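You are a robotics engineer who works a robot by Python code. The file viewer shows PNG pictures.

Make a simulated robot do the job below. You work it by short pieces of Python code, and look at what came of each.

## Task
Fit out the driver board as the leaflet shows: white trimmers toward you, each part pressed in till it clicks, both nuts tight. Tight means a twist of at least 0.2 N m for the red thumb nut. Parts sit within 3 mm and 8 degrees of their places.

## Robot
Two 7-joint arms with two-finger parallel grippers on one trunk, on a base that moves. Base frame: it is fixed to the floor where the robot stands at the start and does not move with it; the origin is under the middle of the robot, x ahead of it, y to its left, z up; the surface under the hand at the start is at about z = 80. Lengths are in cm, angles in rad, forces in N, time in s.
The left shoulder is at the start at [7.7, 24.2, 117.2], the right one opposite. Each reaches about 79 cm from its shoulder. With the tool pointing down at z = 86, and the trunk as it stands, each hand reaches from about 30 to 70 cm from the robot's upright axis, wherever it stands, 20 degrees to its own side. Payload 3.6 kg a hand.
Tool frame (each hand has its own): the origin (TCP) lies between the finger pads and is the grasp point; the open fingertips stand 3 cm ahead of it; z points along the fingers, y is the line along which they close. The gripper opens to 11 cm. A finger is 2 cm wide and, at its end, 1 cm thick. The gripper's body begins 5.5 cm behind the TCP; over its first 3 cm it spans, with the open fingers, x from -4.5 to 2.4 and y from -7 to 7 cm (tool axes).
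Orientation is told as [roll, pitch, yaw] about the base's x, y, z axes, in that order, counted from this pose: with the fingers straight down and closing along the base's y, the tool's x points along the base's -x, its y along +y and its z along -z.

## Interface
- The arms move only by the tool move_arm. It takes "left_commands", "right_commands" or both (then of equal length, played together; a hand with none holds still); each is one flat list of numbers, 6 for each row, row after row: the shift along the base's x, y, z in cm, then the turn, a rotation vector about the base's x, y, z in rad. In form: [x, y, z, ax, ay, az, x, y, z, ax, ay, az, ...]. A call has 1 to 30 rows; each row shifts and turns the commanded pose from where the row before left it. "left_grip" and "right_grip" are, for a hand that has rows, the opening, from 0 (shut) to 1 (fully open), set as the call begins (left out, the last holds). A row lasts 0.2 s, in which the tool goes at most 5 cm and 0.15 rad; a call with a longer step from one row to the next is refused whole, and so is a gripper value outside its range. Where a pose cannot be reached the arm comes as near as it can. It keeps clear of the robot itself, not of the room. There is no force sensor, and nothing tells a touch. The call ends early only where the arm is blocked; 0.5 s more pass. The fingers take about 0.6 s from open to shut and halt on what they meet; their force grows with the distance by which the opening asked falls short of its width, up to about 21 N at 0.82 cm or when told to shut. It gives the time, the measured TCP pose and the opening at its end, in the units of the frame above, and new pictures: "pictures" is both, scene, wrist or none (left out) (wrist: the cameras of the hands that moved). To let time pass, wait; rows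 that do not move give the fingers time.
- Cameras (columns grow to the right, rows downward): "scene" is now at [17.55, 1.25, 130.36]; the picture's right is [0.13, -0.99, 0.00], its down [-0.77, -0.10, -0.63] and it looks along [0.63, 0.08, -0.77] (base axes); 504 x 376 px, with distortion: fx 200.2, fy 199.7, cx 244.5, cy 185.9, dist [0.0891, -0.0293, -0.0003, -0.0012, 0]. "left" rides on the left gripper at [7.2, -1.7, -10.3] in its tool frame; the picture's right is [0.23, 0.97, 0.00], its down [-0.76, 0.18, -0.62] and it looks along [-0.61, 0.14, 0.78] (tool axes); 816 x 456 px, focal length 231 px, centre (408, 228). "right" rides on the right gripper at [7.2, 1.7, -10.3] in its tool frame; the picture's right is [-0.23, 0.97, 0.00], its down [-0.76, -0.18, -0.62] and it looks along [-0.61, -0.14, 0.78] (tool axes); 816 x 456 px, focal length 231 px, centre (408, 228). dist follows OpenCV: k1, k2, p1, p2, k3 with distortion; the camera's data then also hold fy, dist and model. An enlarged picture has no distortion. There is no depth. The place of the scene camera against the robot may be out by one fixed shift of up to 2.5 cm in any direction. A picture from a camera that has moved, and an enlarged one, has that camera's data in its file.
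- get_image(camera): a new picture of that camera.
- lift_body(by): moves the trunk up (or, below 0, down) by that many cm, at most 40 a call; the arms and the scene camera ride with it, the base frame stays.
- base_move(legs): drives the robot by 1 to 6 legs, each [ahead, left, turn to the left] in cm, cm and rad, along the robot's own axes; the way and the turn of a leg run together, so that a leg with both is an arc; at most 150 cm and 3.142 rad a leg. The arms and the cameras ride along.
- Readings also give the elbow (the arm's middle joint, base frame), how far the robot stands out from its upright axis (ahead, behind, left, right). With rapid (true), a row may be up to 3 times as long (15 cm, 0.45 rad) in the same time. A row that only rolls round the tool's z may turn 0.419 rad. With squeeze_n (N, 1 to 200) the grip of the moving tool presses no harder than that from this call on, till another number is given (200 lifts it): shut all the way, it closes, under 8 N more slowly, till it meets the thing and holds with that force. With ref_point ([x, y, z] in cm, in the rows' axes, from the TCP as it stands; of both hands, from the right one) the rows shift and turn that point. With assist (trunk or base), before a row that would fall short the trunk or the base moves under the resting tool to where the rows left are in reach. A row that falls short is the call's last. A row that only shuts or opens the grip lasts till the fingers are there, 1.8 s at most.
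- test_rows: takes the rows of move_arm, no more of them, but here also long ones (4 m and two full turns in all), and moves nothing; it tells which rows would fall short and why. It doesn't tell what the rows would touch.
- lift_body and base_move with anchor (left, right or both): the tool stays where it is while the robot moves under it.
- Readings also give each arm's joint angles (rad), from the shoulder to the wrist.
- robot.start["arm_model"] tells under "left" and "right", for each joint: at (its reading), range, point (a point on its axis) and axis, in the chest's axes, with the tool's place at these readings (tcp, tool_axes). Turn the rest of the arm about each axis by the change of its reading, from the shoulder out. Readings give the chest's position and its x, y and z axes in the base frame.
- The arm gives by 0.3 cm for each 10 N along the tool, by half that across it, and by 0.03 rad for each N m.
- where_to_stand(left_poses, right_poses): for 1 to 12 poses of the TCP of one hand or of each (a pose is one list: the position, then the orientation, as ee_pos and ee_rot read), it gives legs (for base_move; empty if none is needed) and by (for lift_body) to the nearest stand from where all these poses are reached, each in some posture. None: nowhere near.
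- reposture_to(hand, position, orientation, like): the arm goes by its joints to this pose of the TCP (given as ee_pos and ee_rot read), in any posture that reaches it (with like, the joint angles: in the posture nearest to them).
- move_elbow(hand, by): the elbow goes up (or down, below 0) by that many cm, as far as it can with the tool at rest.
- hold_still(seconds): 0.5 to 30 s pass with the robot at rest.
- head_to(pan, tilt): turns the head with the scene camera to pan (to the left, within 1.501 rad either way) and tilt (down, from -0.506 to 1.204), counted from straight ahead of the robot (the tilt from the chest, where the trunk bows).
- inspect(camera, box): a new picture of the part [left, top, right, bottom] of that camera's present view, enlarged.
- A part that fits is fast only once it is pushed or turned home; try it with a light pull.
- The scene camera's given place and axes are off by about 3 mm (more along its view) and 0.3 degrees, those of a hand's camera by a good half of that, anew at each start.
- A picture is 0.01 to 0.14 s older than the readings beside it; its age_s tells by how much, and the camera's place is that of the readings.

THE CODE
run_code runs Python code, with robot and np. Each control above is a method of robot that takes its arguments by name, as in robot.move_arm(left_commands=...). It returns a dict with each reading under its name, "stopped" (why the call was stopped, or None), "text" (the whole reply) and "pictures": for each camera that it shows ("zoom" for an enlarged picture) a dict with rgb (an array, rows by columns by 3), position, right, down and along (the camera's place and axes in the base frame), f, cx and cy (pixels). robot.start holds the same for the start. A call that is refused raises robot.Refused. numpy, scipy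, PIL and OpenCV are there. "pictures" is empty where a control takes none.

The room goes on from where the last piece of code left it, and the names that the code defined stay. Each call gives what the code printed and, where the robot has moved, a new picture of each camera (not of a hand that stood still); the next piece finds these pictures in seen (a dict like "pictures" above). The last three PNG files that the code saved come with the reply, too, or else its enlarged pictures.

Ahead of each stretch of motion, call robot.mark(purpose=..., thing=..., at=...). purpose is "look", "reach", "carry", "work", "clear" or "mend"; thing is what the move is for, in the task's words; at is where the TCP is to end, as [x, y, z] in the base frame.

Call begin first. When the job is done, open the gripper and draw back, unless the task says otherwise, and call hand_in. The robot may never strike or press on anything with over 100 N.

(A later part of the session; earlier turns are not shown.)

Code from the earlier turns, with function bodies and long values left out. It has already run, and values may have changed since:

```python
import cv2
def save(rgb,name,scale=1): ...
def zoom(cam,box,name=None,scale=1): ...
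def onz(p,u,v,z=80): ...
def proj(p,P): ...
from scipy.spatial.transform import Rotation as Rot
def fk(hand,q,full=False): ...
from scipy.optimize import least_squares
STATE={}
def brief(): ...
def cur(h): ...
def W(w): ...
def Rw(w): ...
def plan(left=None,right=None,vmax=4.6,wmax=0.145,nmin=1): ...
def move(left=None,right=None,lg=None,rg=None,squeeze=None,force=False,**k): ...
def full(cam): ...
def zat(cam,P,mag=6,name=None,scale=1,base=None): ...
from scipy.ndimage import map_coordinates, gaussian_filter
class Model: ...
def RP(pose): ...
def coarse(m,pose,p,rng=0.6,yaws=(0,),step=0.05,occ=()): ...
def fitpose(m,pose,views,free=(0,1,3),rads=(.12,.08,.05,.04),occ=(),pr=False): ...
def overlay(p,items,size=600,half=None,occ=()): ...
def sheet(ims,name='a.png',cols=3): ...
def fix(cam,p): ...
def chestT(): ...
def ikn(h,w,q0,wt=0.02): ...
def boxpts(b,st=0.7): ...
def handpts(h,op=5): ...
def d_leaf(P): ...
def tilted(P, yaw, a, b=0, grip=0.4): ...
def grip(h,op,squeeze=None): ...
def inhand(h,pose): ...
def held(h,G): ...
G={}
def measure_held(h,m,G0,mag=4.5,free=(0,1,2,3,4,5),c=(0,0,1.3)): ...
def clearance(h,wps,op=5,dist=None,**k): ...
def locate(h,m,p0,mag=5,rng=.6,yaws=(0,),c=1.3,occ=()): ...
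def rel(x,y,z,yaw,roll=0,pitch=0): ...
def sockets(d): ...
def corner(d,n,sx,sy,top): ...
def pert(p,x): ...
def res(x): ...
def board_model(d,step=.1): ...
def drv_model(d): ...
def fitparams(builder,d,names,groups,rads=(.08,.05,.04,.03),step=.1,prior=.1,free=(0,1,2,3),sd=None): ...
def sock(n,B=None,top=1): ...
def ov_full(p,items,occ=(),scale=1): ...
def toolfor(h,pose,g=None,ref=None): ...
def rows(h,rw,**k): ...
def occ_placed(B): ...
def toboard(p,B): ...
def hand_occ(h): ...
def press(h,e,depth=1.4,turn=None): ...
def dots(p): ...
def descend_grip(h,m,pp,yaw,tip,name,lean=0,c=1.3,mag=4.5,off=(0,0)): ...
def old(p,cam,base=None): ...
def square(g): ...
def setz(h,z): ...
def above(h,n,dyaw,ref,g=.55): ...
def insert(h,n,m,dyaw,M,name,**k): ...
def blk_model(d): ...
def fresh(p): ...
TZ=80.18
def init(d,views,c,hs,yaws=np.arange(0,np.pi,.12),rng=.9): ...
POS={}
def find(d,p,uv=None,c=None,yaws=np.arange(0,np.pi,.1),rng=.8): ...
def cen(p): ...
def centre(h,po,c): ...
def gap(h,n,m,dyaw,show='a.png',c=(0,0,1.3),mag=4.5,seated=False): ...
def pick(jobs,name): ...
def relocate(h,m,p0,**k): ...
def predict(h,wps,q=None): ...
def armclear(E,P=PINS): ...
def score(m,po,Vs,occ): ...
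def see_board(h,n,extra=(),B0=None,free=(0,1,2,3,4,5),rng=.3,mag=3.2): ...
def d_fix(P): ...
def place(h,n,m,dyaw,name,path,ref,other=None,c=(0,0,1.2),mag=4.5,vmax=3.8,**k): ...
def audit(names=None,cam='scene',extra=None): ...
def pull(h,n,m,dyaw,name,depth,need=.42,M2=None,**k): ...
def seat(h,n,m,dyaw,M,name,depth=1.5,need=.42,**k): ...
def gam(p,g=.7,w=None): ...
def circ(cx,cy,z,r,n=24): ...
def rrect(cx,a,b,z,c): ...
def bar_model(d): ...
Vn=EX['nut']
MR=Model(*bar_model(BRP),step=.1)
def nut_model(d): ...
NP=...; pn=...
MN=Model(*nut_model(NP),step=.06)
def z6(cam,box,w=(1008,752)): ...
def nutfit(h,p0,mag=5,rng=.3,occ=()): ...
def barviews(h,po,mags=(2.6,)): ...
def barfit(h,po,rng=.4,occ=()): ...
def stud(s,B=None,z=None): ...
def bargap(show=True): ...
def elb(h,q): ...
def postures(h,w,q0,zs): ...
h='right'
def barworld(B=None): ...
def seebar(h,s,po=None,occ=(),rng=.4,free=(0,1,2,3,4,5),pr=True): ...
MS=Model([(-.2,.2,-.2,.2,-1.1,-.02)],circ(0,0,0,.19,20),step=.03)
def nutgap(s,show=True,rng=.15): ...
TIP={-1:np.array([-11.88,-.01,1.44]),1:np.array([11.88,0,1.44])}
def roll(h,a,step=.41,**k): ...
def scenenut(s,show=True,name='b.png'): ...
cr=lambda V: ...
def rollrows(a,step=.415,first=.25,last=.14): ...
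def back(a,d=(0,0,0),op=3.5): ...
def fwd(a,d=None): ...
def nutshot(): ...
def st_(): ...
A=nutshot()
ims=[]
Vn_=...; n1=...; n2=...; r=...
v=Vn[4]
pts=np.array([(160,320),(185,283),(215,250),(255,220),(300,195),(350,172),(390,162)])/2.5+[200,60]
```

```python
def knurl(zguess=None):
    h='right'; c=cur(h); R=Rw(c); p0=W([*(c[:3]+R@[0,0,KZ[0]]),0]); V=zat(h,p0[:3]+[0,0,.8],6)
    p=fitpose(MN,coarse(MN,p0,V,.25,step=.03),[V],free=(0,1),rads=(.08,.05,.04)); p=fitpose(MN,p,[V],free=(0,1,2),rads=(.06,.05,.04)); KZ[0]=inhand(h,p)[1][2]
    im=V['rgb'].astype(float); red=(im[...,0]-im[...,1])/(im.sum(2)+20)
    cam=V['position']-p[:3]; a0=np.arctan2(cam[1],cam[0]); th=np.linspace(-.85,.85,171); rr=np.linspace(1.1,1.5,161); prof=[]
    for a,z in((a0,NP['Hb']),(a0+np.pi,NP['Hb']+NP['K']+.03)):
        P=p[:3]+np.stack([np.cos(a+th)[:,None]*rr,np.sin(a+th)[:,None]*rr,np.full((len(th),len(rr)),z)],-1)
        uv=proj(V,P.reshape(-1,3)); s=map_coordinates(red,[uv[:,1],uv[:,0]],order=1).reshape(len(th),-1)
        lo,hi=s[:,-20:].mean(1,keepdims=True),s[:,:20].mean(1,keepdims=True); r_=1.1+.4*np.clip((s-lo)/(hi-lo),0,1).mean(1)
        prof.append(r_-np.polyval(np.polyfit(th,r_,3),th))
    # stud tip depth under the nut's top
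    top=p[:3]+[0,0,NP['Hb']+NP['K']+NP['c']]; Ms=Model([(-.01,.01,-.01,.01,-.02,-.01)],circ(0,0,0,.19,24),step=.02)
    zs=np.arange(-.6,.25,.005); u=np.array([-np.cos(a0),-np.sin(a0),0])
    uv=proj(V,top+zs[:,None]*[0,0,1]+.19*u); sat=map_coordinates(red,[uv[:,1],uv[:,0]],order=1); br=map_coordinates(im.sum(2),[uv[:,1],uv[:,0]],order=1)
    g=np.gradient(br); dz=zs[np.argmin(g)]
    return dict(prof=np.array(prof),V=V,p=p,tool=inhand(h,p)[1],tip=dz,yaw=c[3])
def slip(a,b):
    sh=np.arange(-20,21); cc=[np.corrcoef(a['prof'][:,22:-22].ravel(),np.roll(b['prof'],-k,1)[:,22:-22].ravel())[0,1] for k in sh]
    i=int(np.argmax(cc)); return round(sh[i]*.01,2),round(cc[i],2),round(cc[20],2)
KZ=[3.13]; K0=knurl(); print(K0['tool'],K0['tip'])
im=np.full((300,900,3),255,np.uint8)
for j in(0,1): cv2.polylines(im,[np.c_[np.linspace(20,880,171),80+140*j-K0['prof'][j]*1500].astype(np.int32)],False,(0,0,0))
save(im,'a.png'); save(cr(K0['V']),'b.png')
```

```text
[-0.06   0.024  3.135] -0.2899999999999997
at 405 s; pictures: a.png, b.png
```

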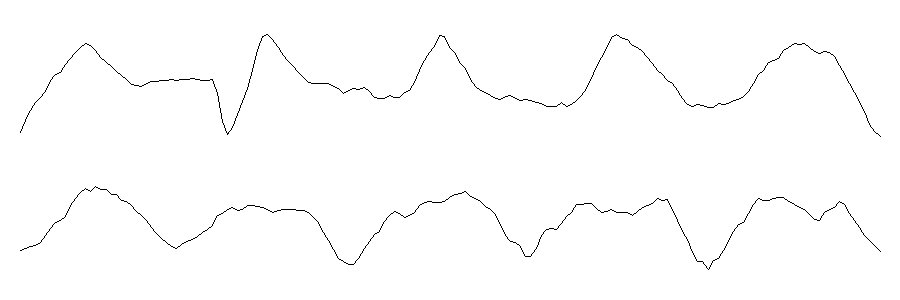

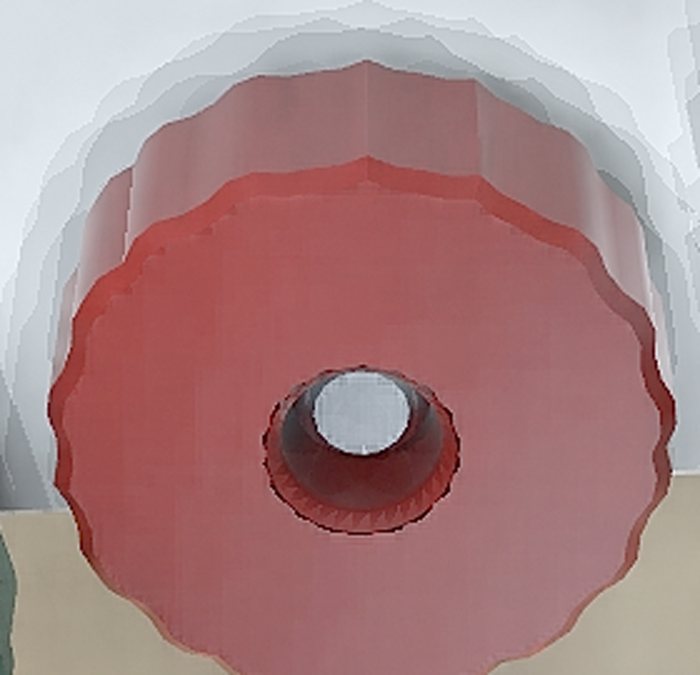

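```python
def turn(a): return rows('right',rollrows(-a,last=.2))
def stroke(parts,K0,d=None):
    Ks=[]; done=0
    for i,a in enumerate(parts):
        r=fwd(a,d) if i==0 else turn(a); done+=a
        K=knurl(); ref=Ks[-1] if Ks else K0; s=slip(ref,K); Ks.append(K)
        print('yaw %.2f open %.2f tip %.3f slip'%(K['yaw'],STATE['right_opening'],K['tip']),s,K['tool'].round(2))
        if r['stopped'] or STATE['right_opening']>2.52 or (i>0 and (abs(s[0])>.025 or s[1]<.6)): print('lags'); break
    sheet([cv2.resize(cr(k['V']),(470,450)) for k in [K0]+Ks],cols=4); return Ks,done
Ks,done=stroke([2.07,2.07,2.06],K0); scenenut(-1)
```

```text
yaw 2.84 open 2.47 tip -0.295 slip (np.float64(0.17), np.float64(0.54), np.float64(-0.43)) [-0.07 -0.01  3.08]
yaw 0.76 open 2.46 tip -0.270 slip (np.float64(-0.04), np.float64(0.43), np.float64(0.31)) [-0.08 -0.02  3.05]
lags
  board [ 60.237 101.758  81.58    0.028   0.001  -0.   ] score 3.63
scene: nut - tip (x fixed) [ 0.     0.081 -0.744]
at 409 s; pictures: scene, right, a.png, b.png
```

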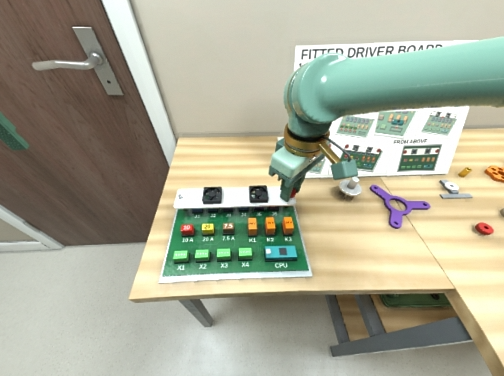

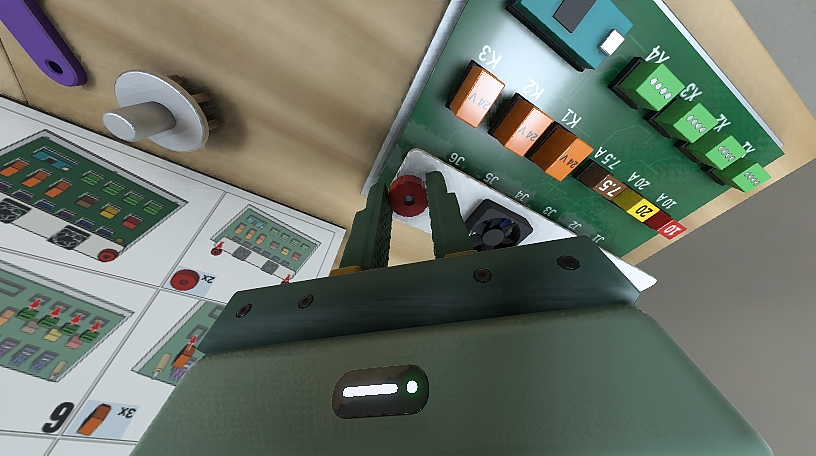

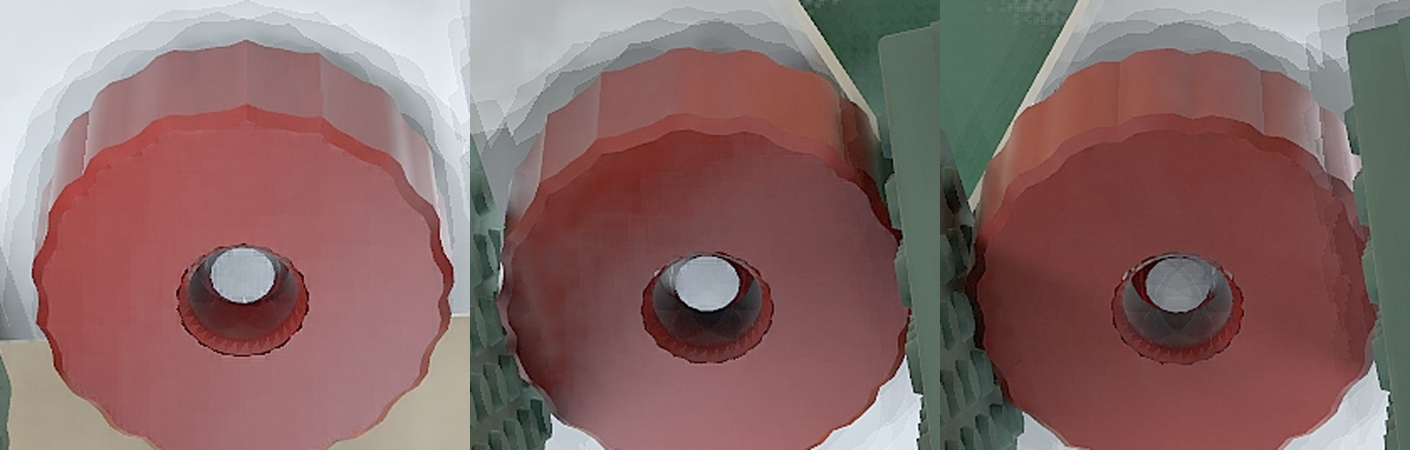

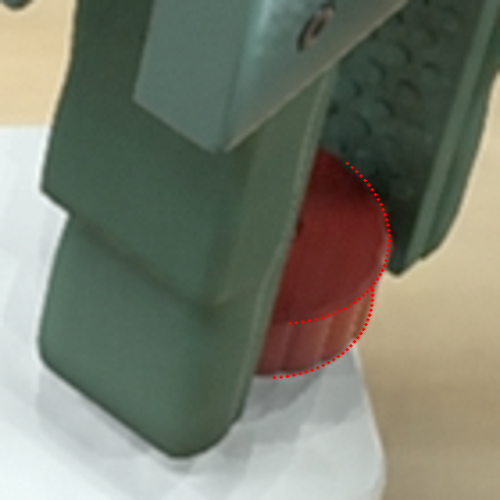

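```python
def snap():
    F=full('right'); return [zoom('right',b) for b in ([440,10,780,200],[40,10,380,200])],cur('right').copy()
def grab(boxes):
    return [fix('right',zoom('right',b)) for b in boxes]
BX=[[440,20,644,134],[590,60,794,174],[440,130,644,244],[60,40,264,154],[150,180,354,294]]
S1=grab(BX); c1=cur('right').copy(); q1_=STATE['right_joint angles']
robot.mark(purpose='clear',thing='red thumb nut on the right stud',at=[c1[0],c1[1],c1[2]+4])
grip('right',4.2)
S2=grab(BX); c2=cur('right').copy(); print(c1,c2,q1_,STATE['right_joint angles'])
def springback(S1,S2,c1,zs):
    X=[];U=[];VV=[]
    for a,b,z in zip(S1,S2,zs):
        ga,gb=[cv2.cvtColor(v['rgb'].astype(np.uint8),cv2.COLOR_RGB2GRAY) for v in(a,b)]
        p=cv2.goodFeaturesToTrack(ga,60,.05,15)
        if p is None: continue
        p2,ok,err=cv2.calcOpticalFlowPyrLK(ga,gb,p,None,winSize=(25,25),maxLevel=4)
        for u,v,o,e in zip(p[:,0],p2[:,0],ok[:,0],err[:,0]):
            if o and e<8 and np.linalg.norm(u-v)>.05: X.append(onz(a,u[0],u[1],z)); U.append(v); VV.append(a)
    X=np.array(X);U=np.array(U)
    def f(x):
        Rr=Rot.from_rotvec(x[3:]).as_matrix(); Y=(X-c1[:3]-x[:3])@Rr+c1[:3]
        return np.concatenate([proj(v,y)[0]-u for v,y,u in zip(VV,Y,U)])
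    s=least_squares(f,np.zeros(6),loss='cauchy',f_scale=.5,x_scale=[.01]*3+[.001]*3); print('n',len(X),'med',np.median(np.abs(s.fun)).round(2),'shift',s.x[:3].round(3),'turn',s.x[3:].round(4).tolist(),'-> torque %.2f'%(-s.x[5]/.03))
springback(S1,S2,c1,[83,83,83,82,84])
Kf=knurl(); print(Kf['tip'],slip(Ks[-1],Kf)); save(cr(Kf['V']),'a.png')
```

```text
[60.95  89.77  88.96   0.762  0.001  0.004] [60.99  89.79  88.89   0.762  0.001  0.004] [2.1, 0.426, -1.859, 1.785, 2.253, -1.616, 1.016] [2.101, 0.426, -1.859, 1.785, 2.255, -1.618, 1.016]
n 108 med 0.13 shift [-0.008  0.006  0.065] turn [-0.0007, 0.0003, 0.0002] -> torque -0.01
-0.2649999999999997 (np.float64(0.0), np.float64(0.97), np.float64(0.97))
at 411 s; pictures: scene, right, a.png
```

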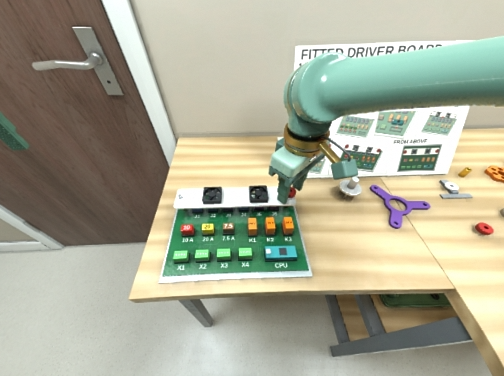

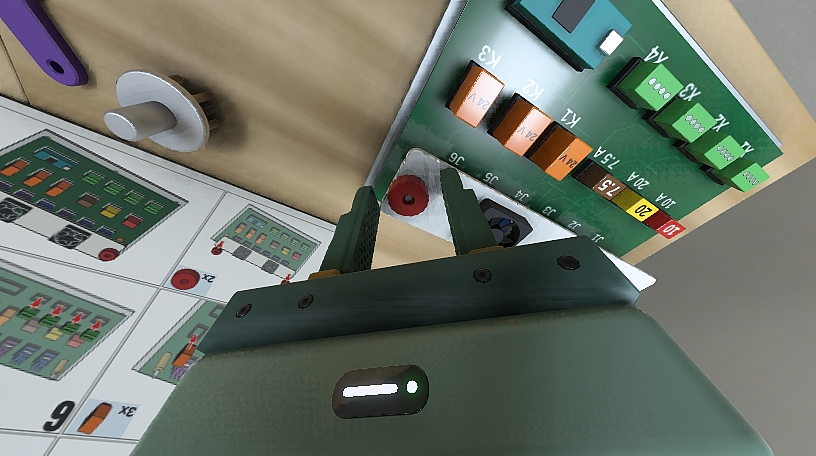

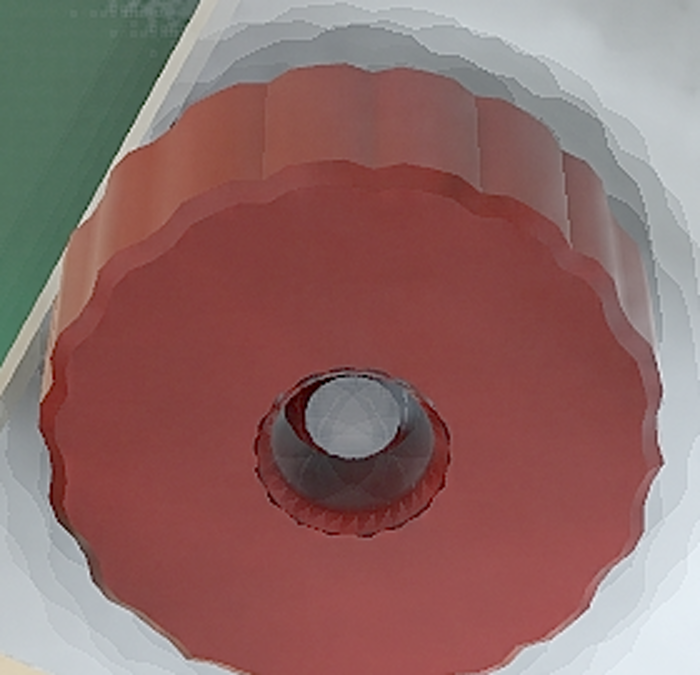

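```python
c=cur(h); n=POS['N1']; yw=.9
wps=[(c[0],c[1],c[2]+3.2,c[3]),(59.5,78,95,.8),(56.6,57,92.5,yw),(n[0],n[1],86.3,yw)]
E,q=predict('right',wps+[(n[0],n[1],83.5,yw)]); print(armclear(E),E[-1],q,E[:,1,2].min())
robot.mark(purpose='reach',thing='second red thumb nut',at=[n[0],n[1],83.5])
move(right=wps,vmax=4); brief()
V,p1,p2=nutfit(h,n,mag=6,rng=.6); print(p1,p2); save(overlay(V,[(MN,p1)],400),'a.png')
Fs=full('scene'); save(gam(zat('scene',stud(-1),6,base=Fs))[90:290,130:380],'b.png',3)
```

```text
17.60730065692708 [[ 21.777  73.996 106.967]
 [ 27.838  43.246 107.211]
 [ 55.764  49.25  102.509]] [ 2.047  1.458 -1.938  1.783  2.072 -1.688 -0.074] 107.2109794732717
check 13 rows: every row is in reach
t 413.6 base [10.36, 98.32, -0.006] chest [20.08, 98.19, 107.47] pitch 0.270 out [51.6, 30.7, 59.6, 60.9]
  left [56.05, 134.25, 102.03] [0.002, 0.002, -1.449] open 6.61 q [2.377, 1.241, -1.733, 1.951, 2.705, -2.306, 0.136] elb [33.65, 150.62, 113.21]
  right [55.73, 49.18, 86.48] [0.001, -0.005, 0.896] open 4.23 q [2.044, 1.475, -1.834, 1.792, 2.15, -1.817, -0.017] elb [27.13, 43.35, 107.43]
[55.69  49.322 80.18   0.     0.     0.   ] [55.719 49.343 80.104  0.     0.     0.   ]
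at 414 s; pictures: scene, right, a.png, b.png
```

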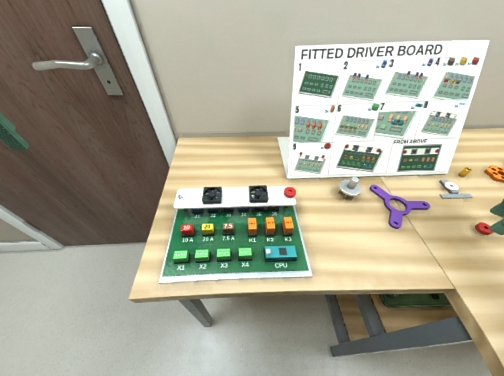

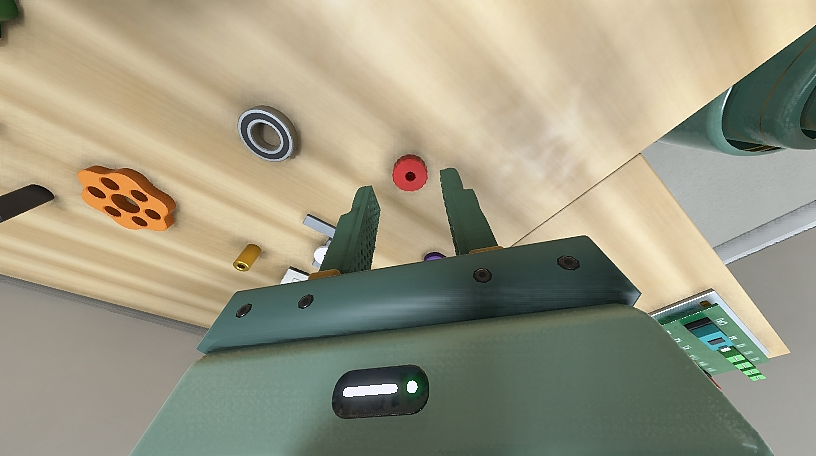

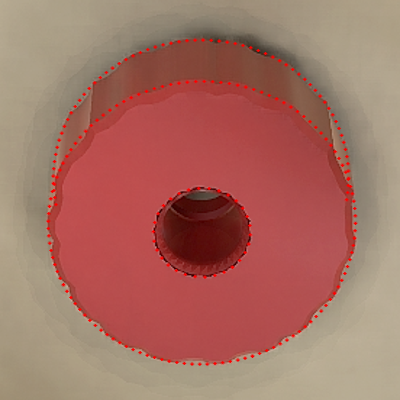

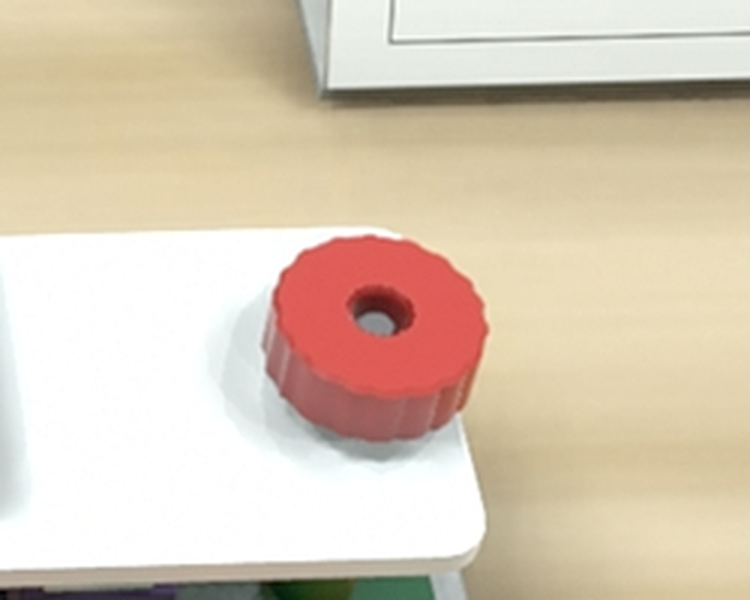

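```python
pp=p1*.5+p2*.5; yw=.58
wg=W([pp[0],pp[1],pp[2]+3.32,yw])
move(right=[wg],vmax=1.8)
V,p1,p2=nutfit(h,[pp[0],pp[1],TZ,0]); print(inhand(h,p1)[1],inhand(h,p2)[1],cur(h)); save(overlay(V,[(MN,p2)],400),'a.png')
Fr=full('right'); print(proj(Fr,stud(-1))); Vl=zat('right',stud(-1,z=4.3),6,base=Fr); save(gam(Vl,.6),'b.png',2)
```

```text
check 4 rows: every row is in reach
[-0.14  -0.068  3.32 ] [-0.148 -0.07   3.335] [55.62  49.29  83.5    0.579 -0.001 -0.001]
[[790.593 397.234]]
at 415 s; pictures: scene, right, a.png, b.png
```

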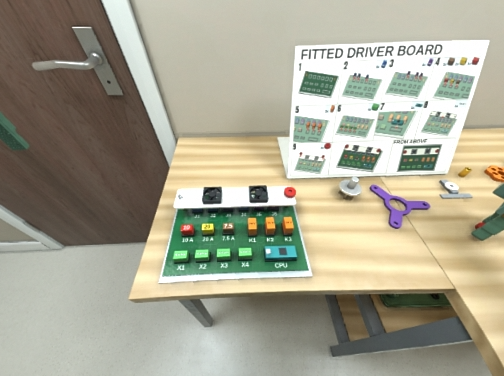

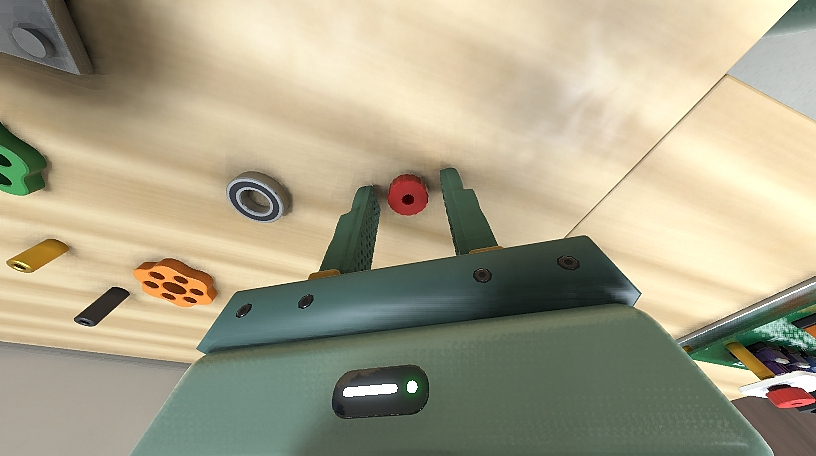

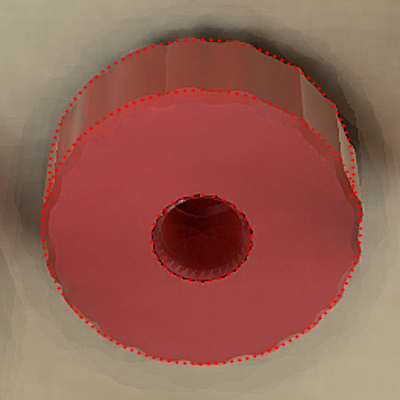

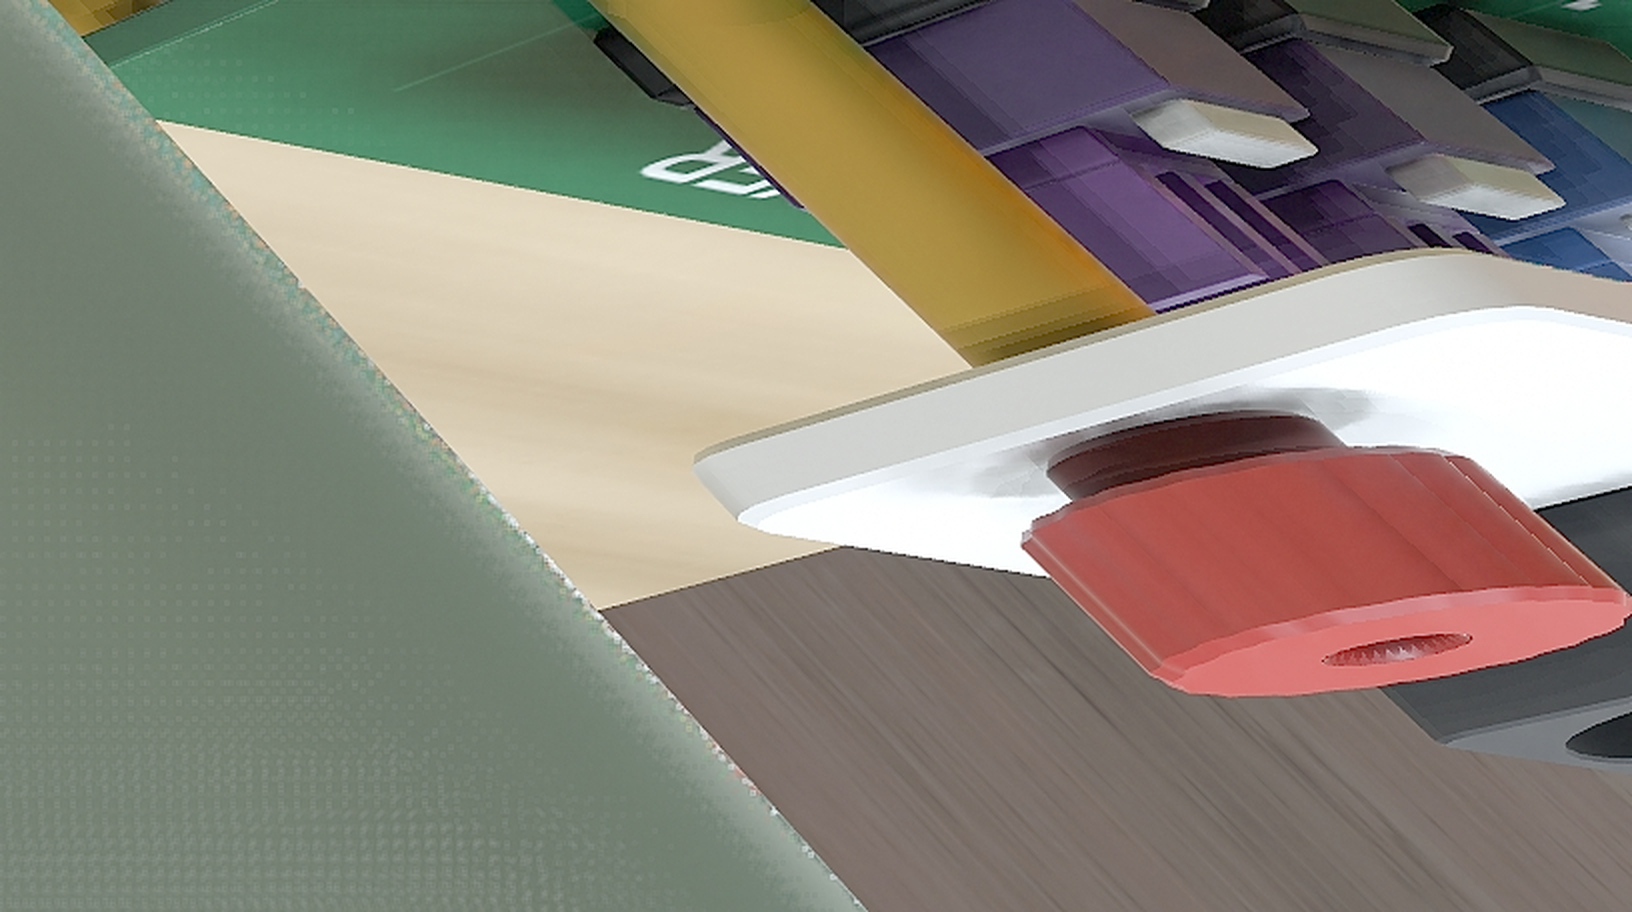

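```python
d=Rw(cur(h))@np.array([-.16,-.035,0])
rows(h,[[d[0],d[1],0]]+[[0,0,0]]*3,right_grip=0)
G[h]=(inhand(h,p1)[0],np.array([0,-.03,3.33])); 
V,p1,p2=nutfit(h,held(h,G[h]),rng=.2); print(inhand(h,p1)[1],inhand(h,p2)[1],STATE['right_opening'])
sheet([overlay(V,[(MN,p2)],400)]); brief()
c=cur(h); st=stud(1)
def tw(P): # long test rows through poses
    P=np.array([cur(h)]+[W(p) for p in P]); return robot.test_rows(right_commands=np.c_[np.diff(P[:,:3],axis=0),np.zeros((len(P)-1,2)),np.diff(P[:,3])].ravel().tolist())['text']
print(tw([(c[0],c[1],92,.58),(58,80,95,1.6),(st[0],st[1],95,3.2),(st[0],st[1],95,4.8),(st[0],st[1],89.3,4.8),(st[0],st[1],89.3,2),(st[0],st[1],89.3,-1.2)]))
```

```text
[ 0.004 -0.026  3.33 ] [-0.022 -0.032  3.378] 2.47
t 415.7 base [10.36, 98.32, -0.006] chest [20.08, 98.19, 107.47] pitch 0.270 out [51.6, 30.7, 59.6, 60.9]
  left [56.05, 134.25, 102.02] [0.002, 0.002, -1.449] open 6.61 q [2.377, 1.241, -1.733, 1.951, 2.705, -2.306, 0.136] elb [33.65, 150.62, 113.21]
  right [55.84, 49.3, 83.45] [-0.001, 0.001, 0.579] open 2.47 q [1.976, 1.461, -1.859, 1.791, 2.07, -1.705, 0.262] elb [27.77, 43.51, 107.05]
every row is in reach
at 416 s; pictures: scene, right, a.png
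```

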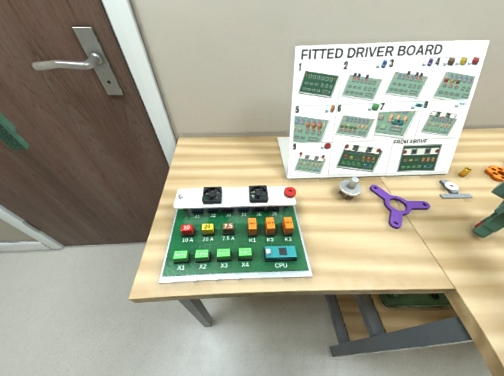

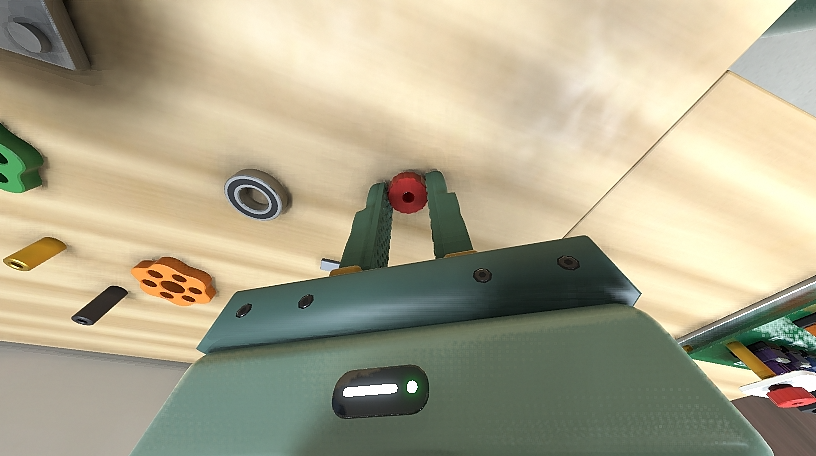

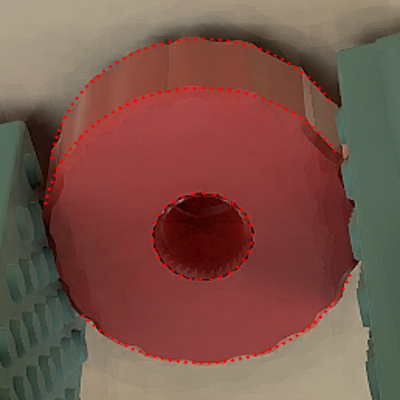

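```python
G[h]=(G[h][0],np.array([0,-.03,3.35]))
wps=[(c[0],c[1],88,.75),(56.5,58,95,1.3),(58.5,85,97,2.9),(st[0],st[1]-3,96,4.45),(st[0],st[1],94.5,4.75)]
E,q=predict('right',wps); print(E[::6,1].round(0),q); print(len(plan(right=wps,vmax=4)['right']))
Cc,c0=chestT(); w=W([st[0],st[1]-.05,95,4.75])
qa,_=ikn('right',W([c[0],c[1]+1,94,.8]),STATE['right_joint angles'])
q,e,err=postures('right',w,[1.88,-.32,-1.56,1.02,2.24,-1.94,-2.8],[108])[0]; print(q,e,err)
for t in np.linspace(0,1,7): qq=qa+(q-qa)*t; p,T=fk('right',qq); print((Cc@p+c0).round(1),(Cc@T)[:,2].round(2),elb('right',qq).round(0))
```

```text
[[ 28.  43. 107.]
 [ 29.  44. 109.]
 [ 34.  46. 111.]
 [ 41.  50. 112.]
 [ 48.  57. 112.]
 [ 52.  67. 110.]
 [ 53.  78. 107.]
 [ 50.  87. 105.]] [ 1.69  -0.401 -1.073  0.995  2.135 -2.531 -2.473]
31
[ 1.85  -0.346 -1.306  0.993  2.243 -2.252 -2.624] [ 50.26  86.99 108.  ] 3.197512851216533e-14
[55.8 50.3 94. ] [-0. -0. -1.] [ 28.  43. 109.]
[63.3 56.4 96.5] [ 0.03 -0.09 -1.  ] [ 36.  47. 111.]
[69.  65.6 97.9] [ 0.07 -0.13 -0.99] [ 44.  52. 112.]
[72.  77.1 98.1] [ 0.1  -0.12 -0.99] [ 49.  60. 112.]
[71.7 89.6 97.4] [ 0.1  -0.09 -0.99] [ 52.  69. 111.]
[ 67.7 102.1  96.2] [ 0.07 -0.04 -1.  ] [ 53.  78. 110.]
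[ 60.1 113.5  95. ] [ 0. -0. -1.] [ 50.  87. 108.]
at 416 s; pictures: none, as the robot has not moved
```

```python
robot.mark(purpose='carry',thing='second red thumb nut to the left stud',at=[float(st[0]),float(st[1]),89.5])
move(right=wps,vmax=4); brief()
Vn_,n1,n2=nutfit(h,held(h,G[h]),rng=.15); print(inhand(h,n1)[1],inhand(h,n2)[1])
pb,Vs=seebar(h,1,occ=[(MN.boxes,n1)])
R,t=RP(pb); Vz=zat(h,R@[11.885,0,1]+t,6); tip=R@TIP[1]+t
ps_=fitpose(MS,coarse(MS,W([*tip,0]),Vz,.2,step=.02),[Vz],free=(0,1),rads=(.05,.03),pr=True); print('tip in bar frame',R.T@(ps_[:3]-t))
B,_,_=see_board(h,'F1',[(MR.boxes,pb),(MN.boxes,n1)]); print(stud(1,B),ps_[:3])
sheet([ov_full(Vs[0],[(MR,pb)],[(MN.boxes,n1)]),cv2.resize(ov_full(Vz,[(MS,ps_),(MR,pb)],(),2.5)[342:798,612:1428],(816,456))],cols=2)
```

```text
check 30 rows: every row is in reach
t 422.1 base [10.36, 98.32, -0.006] chest [20.27, 98.13, 107.18] pitch 0.272 out [55.6, 30.7, 59.6, 31.1]
  left [56.07, 134.28, 101.99] [0.002, 0.002, -1.449] open 6.61 q [2.384, 1.241, -1.735, 1.951, 2.71, -2.311, 0.14] elb [33.8, 150.76, 113.1]
  right [60.13, 113.67, 94.34] [-0.005, -0.002, -1.533] open 2.47 q [1.758, -0.379, -1.173, 0.986, 2.176, -2.405, -2.541] elb [49.86, 87.91, 105.37]
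[-0.01  -0.028  3.35 ] [ 0.004 -0.024  3.324]
  fit [60.533, 101.582, 85.307, 1.605, -0.009, -0.001] n 497 med px 0.25
  fit [60.13, 113.505, 86.759, 0.0, 0.0, 0.0] n 19 med px 0.41
tip in bar frame [11.931 -0.021  1.44 ]
  board [ 60.592 101.852  81.818   0.036  -0.001  -0.006] score 4.08
[ 60.132 113.735  86.86 ] [ 60.13  113.505  86.759]
at 422 s; pictures: scene, right, a.png
```

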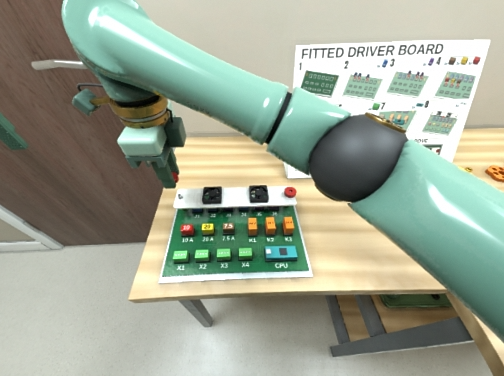

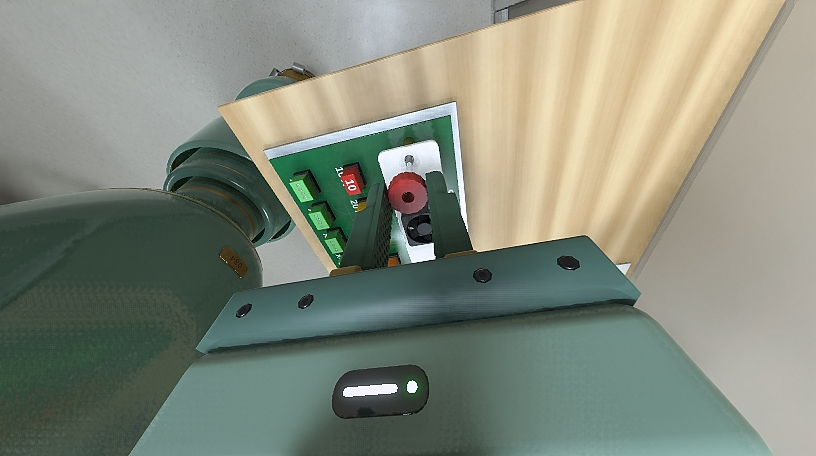

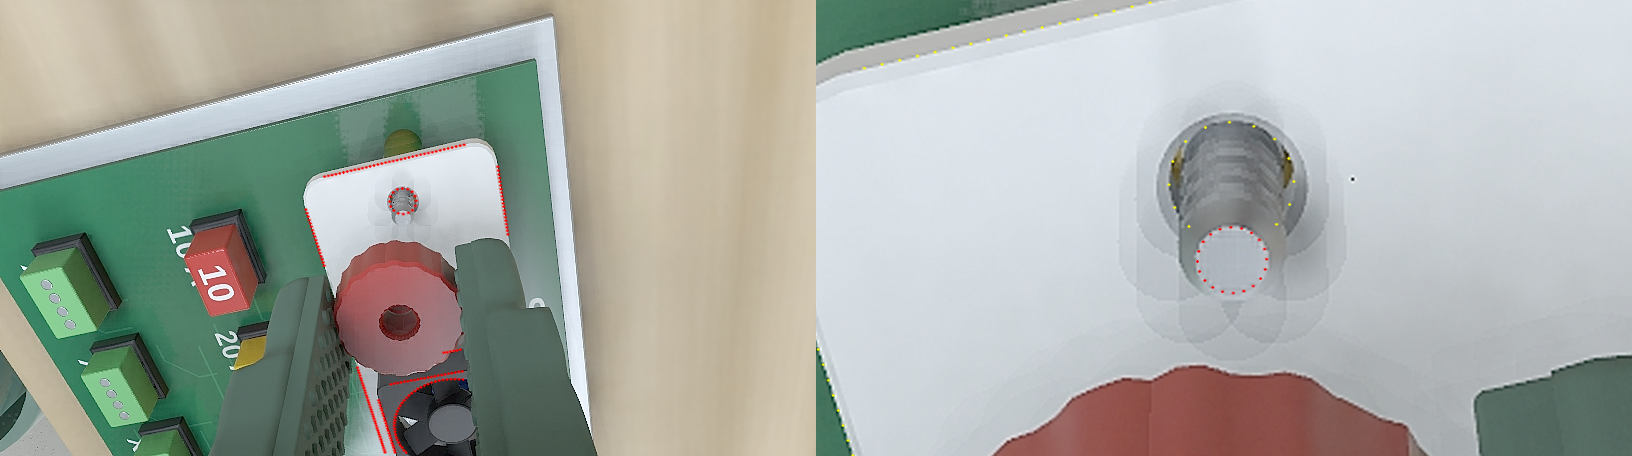

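```python
TIP[1]=np.array([11.92,-.02,1.44]); G[h]=(G[h][0],np.array([0,-.028,3.34]))
tipw=np.array([60.13,113.54,86.8]); c=cur(h); d=tipw+[0,0,.42]-held(h,G[h])[:3]
move(right=[np.r_[c[:3]+d,c[3],0,0]],vmax=2)
def scenenut(s,show=True,name='b.png'):
    oc=[hand_occ('right'),hand_occ('left')]
    Bs,_,_=see_board('scene','F3',oc+[(MR.boxes,barworld())],rng=.6,mag=5); tp=stud(s,Bs); off=tp-stud(s)
    Vz=zat('scene',tp+[0,0,.5],6); oc2=[(oc[0][0][:-1],W(oc[0][1])+[*off,0,0,0]+[.05,0,.1,0,0,0])]
    best=max(((score(MN,W([*(tp+[0,y,z]),0]),[Vz],oc2),y,z) for y in np.arange(-.32,.33,.04) for z in np.arange(-1.1,1.0,.04)))
    p2=fitpose(MN,W([*(tp+[0,best[1],best[2]]),0]),[Vz],free=(1,2),rads=(.06,.05),occ=oc2)
    print('scene: nut - tip (x fixed)',(p2[:3]-tp).round(3))
    if show: save(overlay(Vz,[(MN,p2)],500,occ=oc2,half=70),name)
    return p2[:3]-tp
n1,n2,tip,pb,Vz=nutgap(1); scenenut(1); brief()
```

```text
check 2 rows: every row is in reach
hand cam: nut - tip [ 0.042 -0.298  0.256] free z [ 0.044 -0.286  0.277] in tool [-0.007 -0.026  3.34 ] [ 0.005 -0.024  3.319] bar [ 60.716 102.05   85.497   1.616  -0.02   -0.002] tcp-tip [ 0.054 -0.284  3.596]
  board [ 60.235 101.761  81.575   0.028   0.001   0.   ] score 3.65
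scene: nut - tip (x fixed) [0.    0.007 0.754]
t 423.5 base [10.36, 98.32, -0.006] chest [20.26, 98.12, 107.18] pitch 0.272 out [55.5, 30.7, 59.6, 31.0]
  left [56.06, 134.27, 102.01] [0.002, 0.002, -1.449] open 6.61 q [2.384, 1.241, -1.735, 1.951, 2.71, -2.311, 0.14] elb [33.8, 150.76, 113.1]
  right [60.22, 113.67, 90.56] [0.004, -0.002, -1.535] open 2.47 q [1.662, -0.361, -1.19, 1.031, 2.058, -2.351, -2.578] elb [49.94, 87.21, 102.69]
at 424 s; pictures: scene, right, a.png, b.png
```

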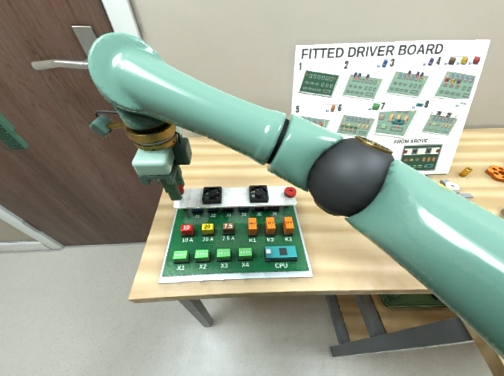

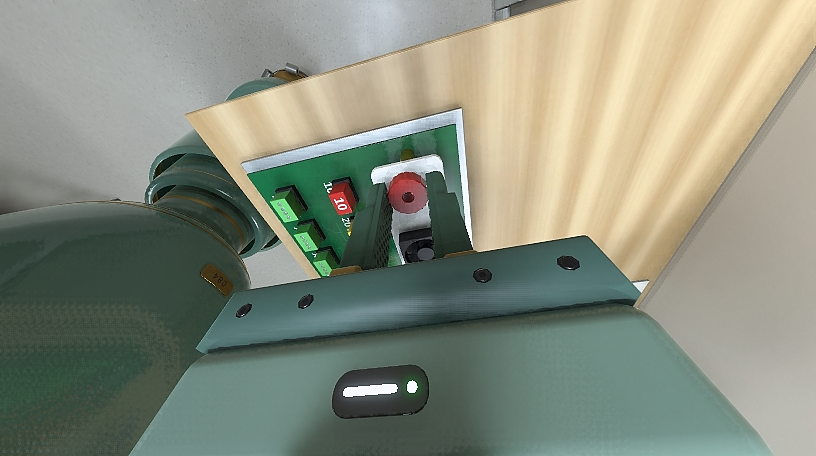

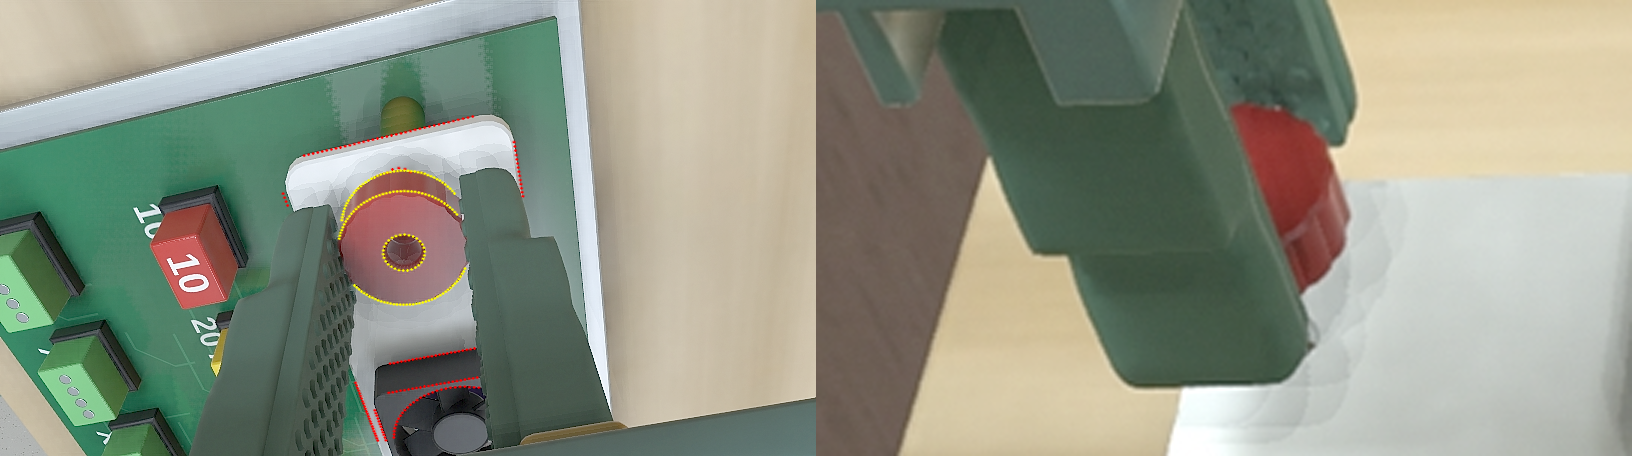

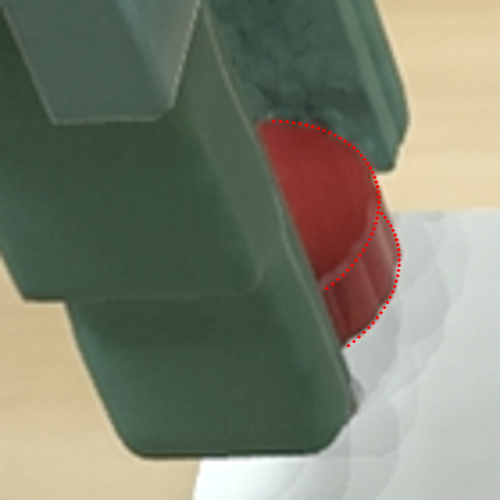

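```python
def nutgap2(s,show=True):
    Vn_,n1,n2=nutfit(h,held(h,G[h]),rng=.15)
    B,Vb,_=see_board(h,'F1',[(MR.boxes,barworld()),(MN.boxes,n1)]); print(' by board: nut - tip',(n1[:3]-stud(s,B)).round(3))
    b0=barworld(B); R,t=RP(b0); F=full(h); Vs=[zat(h,R@[s*11,0,.4]+t,3.2,base=F)]; occ=[(MN.boxes,n1)]
    best=max(((score(MR,b0+[x,y,0,0,0,0],Vs,occ),x,y) for x in np.arange(-.15,.16,.03) for y in np.arange(-.3,.1,.03)))
    p=fitpose(MR,b0+[best[1],best[2],0,0,0,0],Vs,free=(0,1,2),rads=(.06,.04,.03),occ=occ); R,t=RP(p); tip=R@TIP[s]+t
    print(' by bar: nut - tip',(n1[:3]-tip).round(3),p)
    if show: save(ov_full(Vs[0],[(MR,p),(MN,n1)],(),1.5),'a.png')
    return n1,tip
n1,tip=nutgap2(1)
```

```text
board [ 60.663 101.991  81.865   0.038  -0.012  -0.014] score 3.68
 by board: nut - tip [ 0.064 -0.272  0.444]
 by bar: nut - tip [-0.03  -0.29   0.289] [ 60.666 102.033  85.491   1.608   0.      0.   ]
at 424 s; pictures: a.png
```

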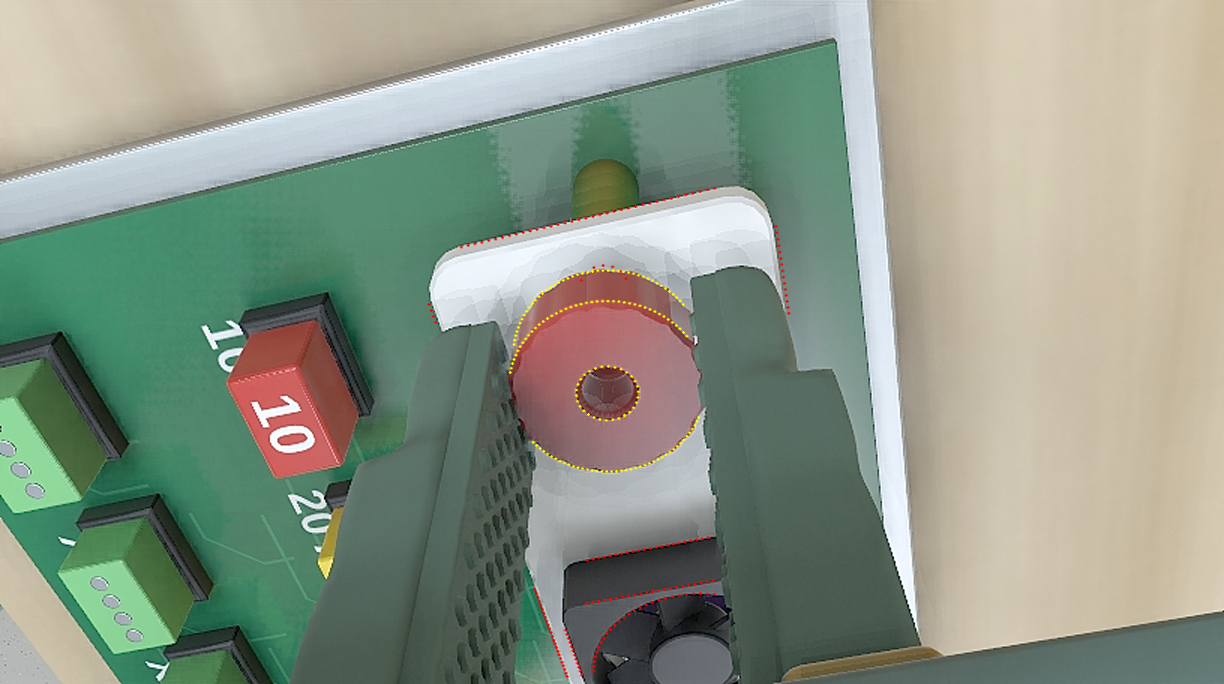

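```python
rows(h,[[-.02,0,-.3],[0,0,-.3],[0,0,-.25],[0,0,-.25],[0,0,-.2]])
scenenut(1); KZ=[3.32]; K0=knurl(); print(K0['tool'],K0['tip']); save(cr(K0['V']),'a.png'); st_()
print(robot.test_rows(right_commands=np.ravel(rollrows(-5.9)).tolist())['text'])
```

```text
board [ 60.236 101.759  81.578   0.027   0.     -0.   ] score 3.65
scene: nut - tip (x fixed) [ 0.    -0.022 -0.39 ]
[ 0.018 -0.027  3.345] 0.22000000000000075
yaw 4.75 z 89.52 open 2.45 q [1.634, -0.358, -1.196, 1.037, 2.023, -2.334, -2.594] elbow [49.69, 87.37, 101.96]
every row is in reach
at 425 s; pictures: scene, right, b.png, a.png
```

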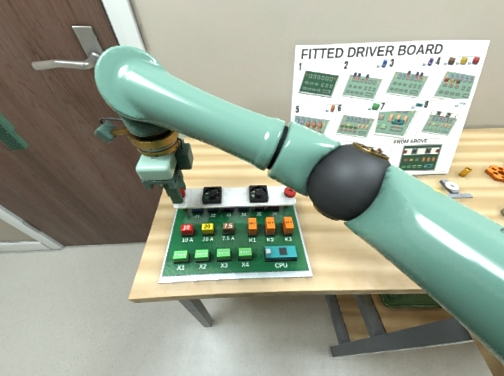

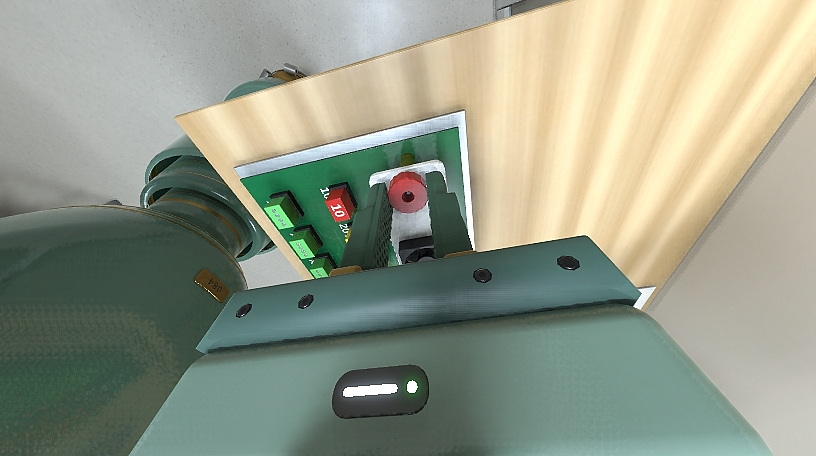

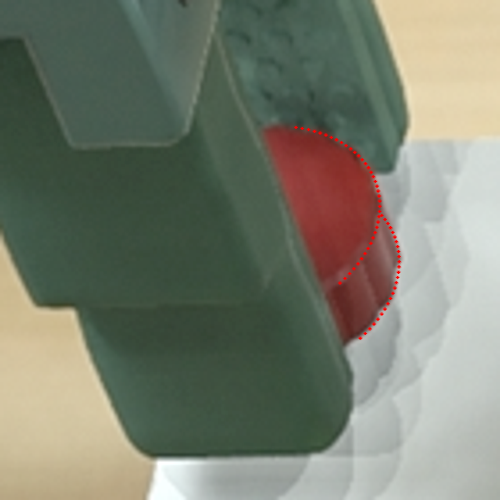

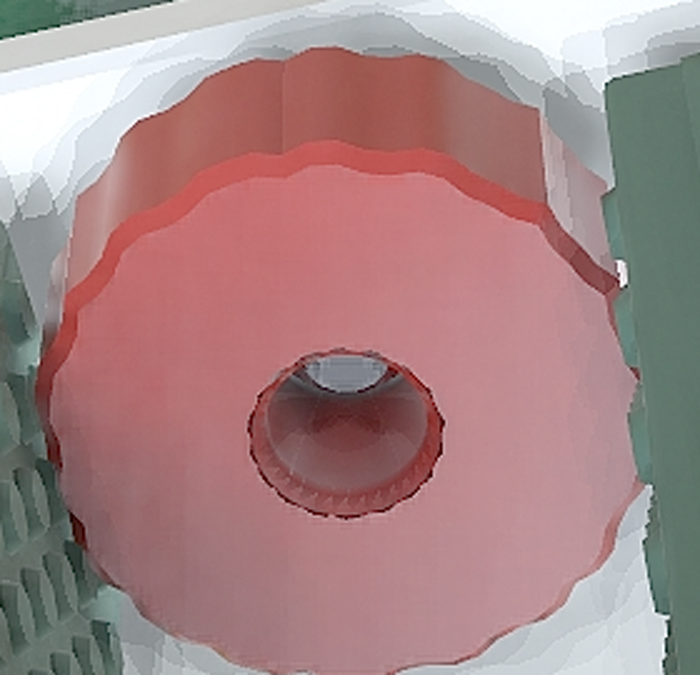

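```python
robot.mark(purpose='work',thing='screw the red thumb nut on the left stud',at=(cur(h)[:3]-[0,0,.4]).tolist())
r=turn(5.9); print(r['stopped']); st_(); z=scenenut(1)[2]; K1=knurl(); print(K1['tool'],slip(K0,K1)); sheet([cr(K0['V']),cr(K1['V'])])
print(robot.test_rows(right_commands=np.ravel(rollrows(6.0)).tolist())['text'])
```

```text
None
yaw -1.15 z 89.37 open 2.45 q [2.119, -0.344, -1.913, 1.047, 2.496, -1.592, 2.904] elbow [49.42, 86.91, 113.69]
  board [ 60.229 101.76   81.591   0.027   0.001  -0.001] score 3.65
Traceback (most recent call last):
  File "code198", line 2, in <module>
    r=turn(5.9); print(r['stopped']); st_(); z=scenenut(1)[2]; K1=knurl(); print(K1['tool'],slip(K0,K1)); sheet([cr(K0['V']),cr(K1['V'])])
                                               ~~~~~~~~^^^
  File "code195", line 8, in scenenut
    best=max(((score(MN,W([*(tp+[0,y,z]),0]),[Vz],oc2),y,z) for y in np.arange(-.32,.33,.04) for z in np.arange(-1.1,1.0,.04)))
  File "code195", line 8, in <genexpr>
    best=max(((score(MN,W([*(tp+[0,y,z]),0]),[Vz],oc2),y,z) for y in np.arange(-.32,.33,.04) for z in np.arange(-1.1,1.0,.04)))
               ~~~~~^^^^^^^^^^^^^^^^^^^^^^^^^^^^^^^^^^
  File "code99", line 7, in score
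    return np.concatenate(s).mean()
           ~~~~~~~~~~~~~~^^^
ValueError: need at least one array to concatenate
at 428 s; pictures: scene, right, 1667_zoom.png, 1669_zoom.png
```

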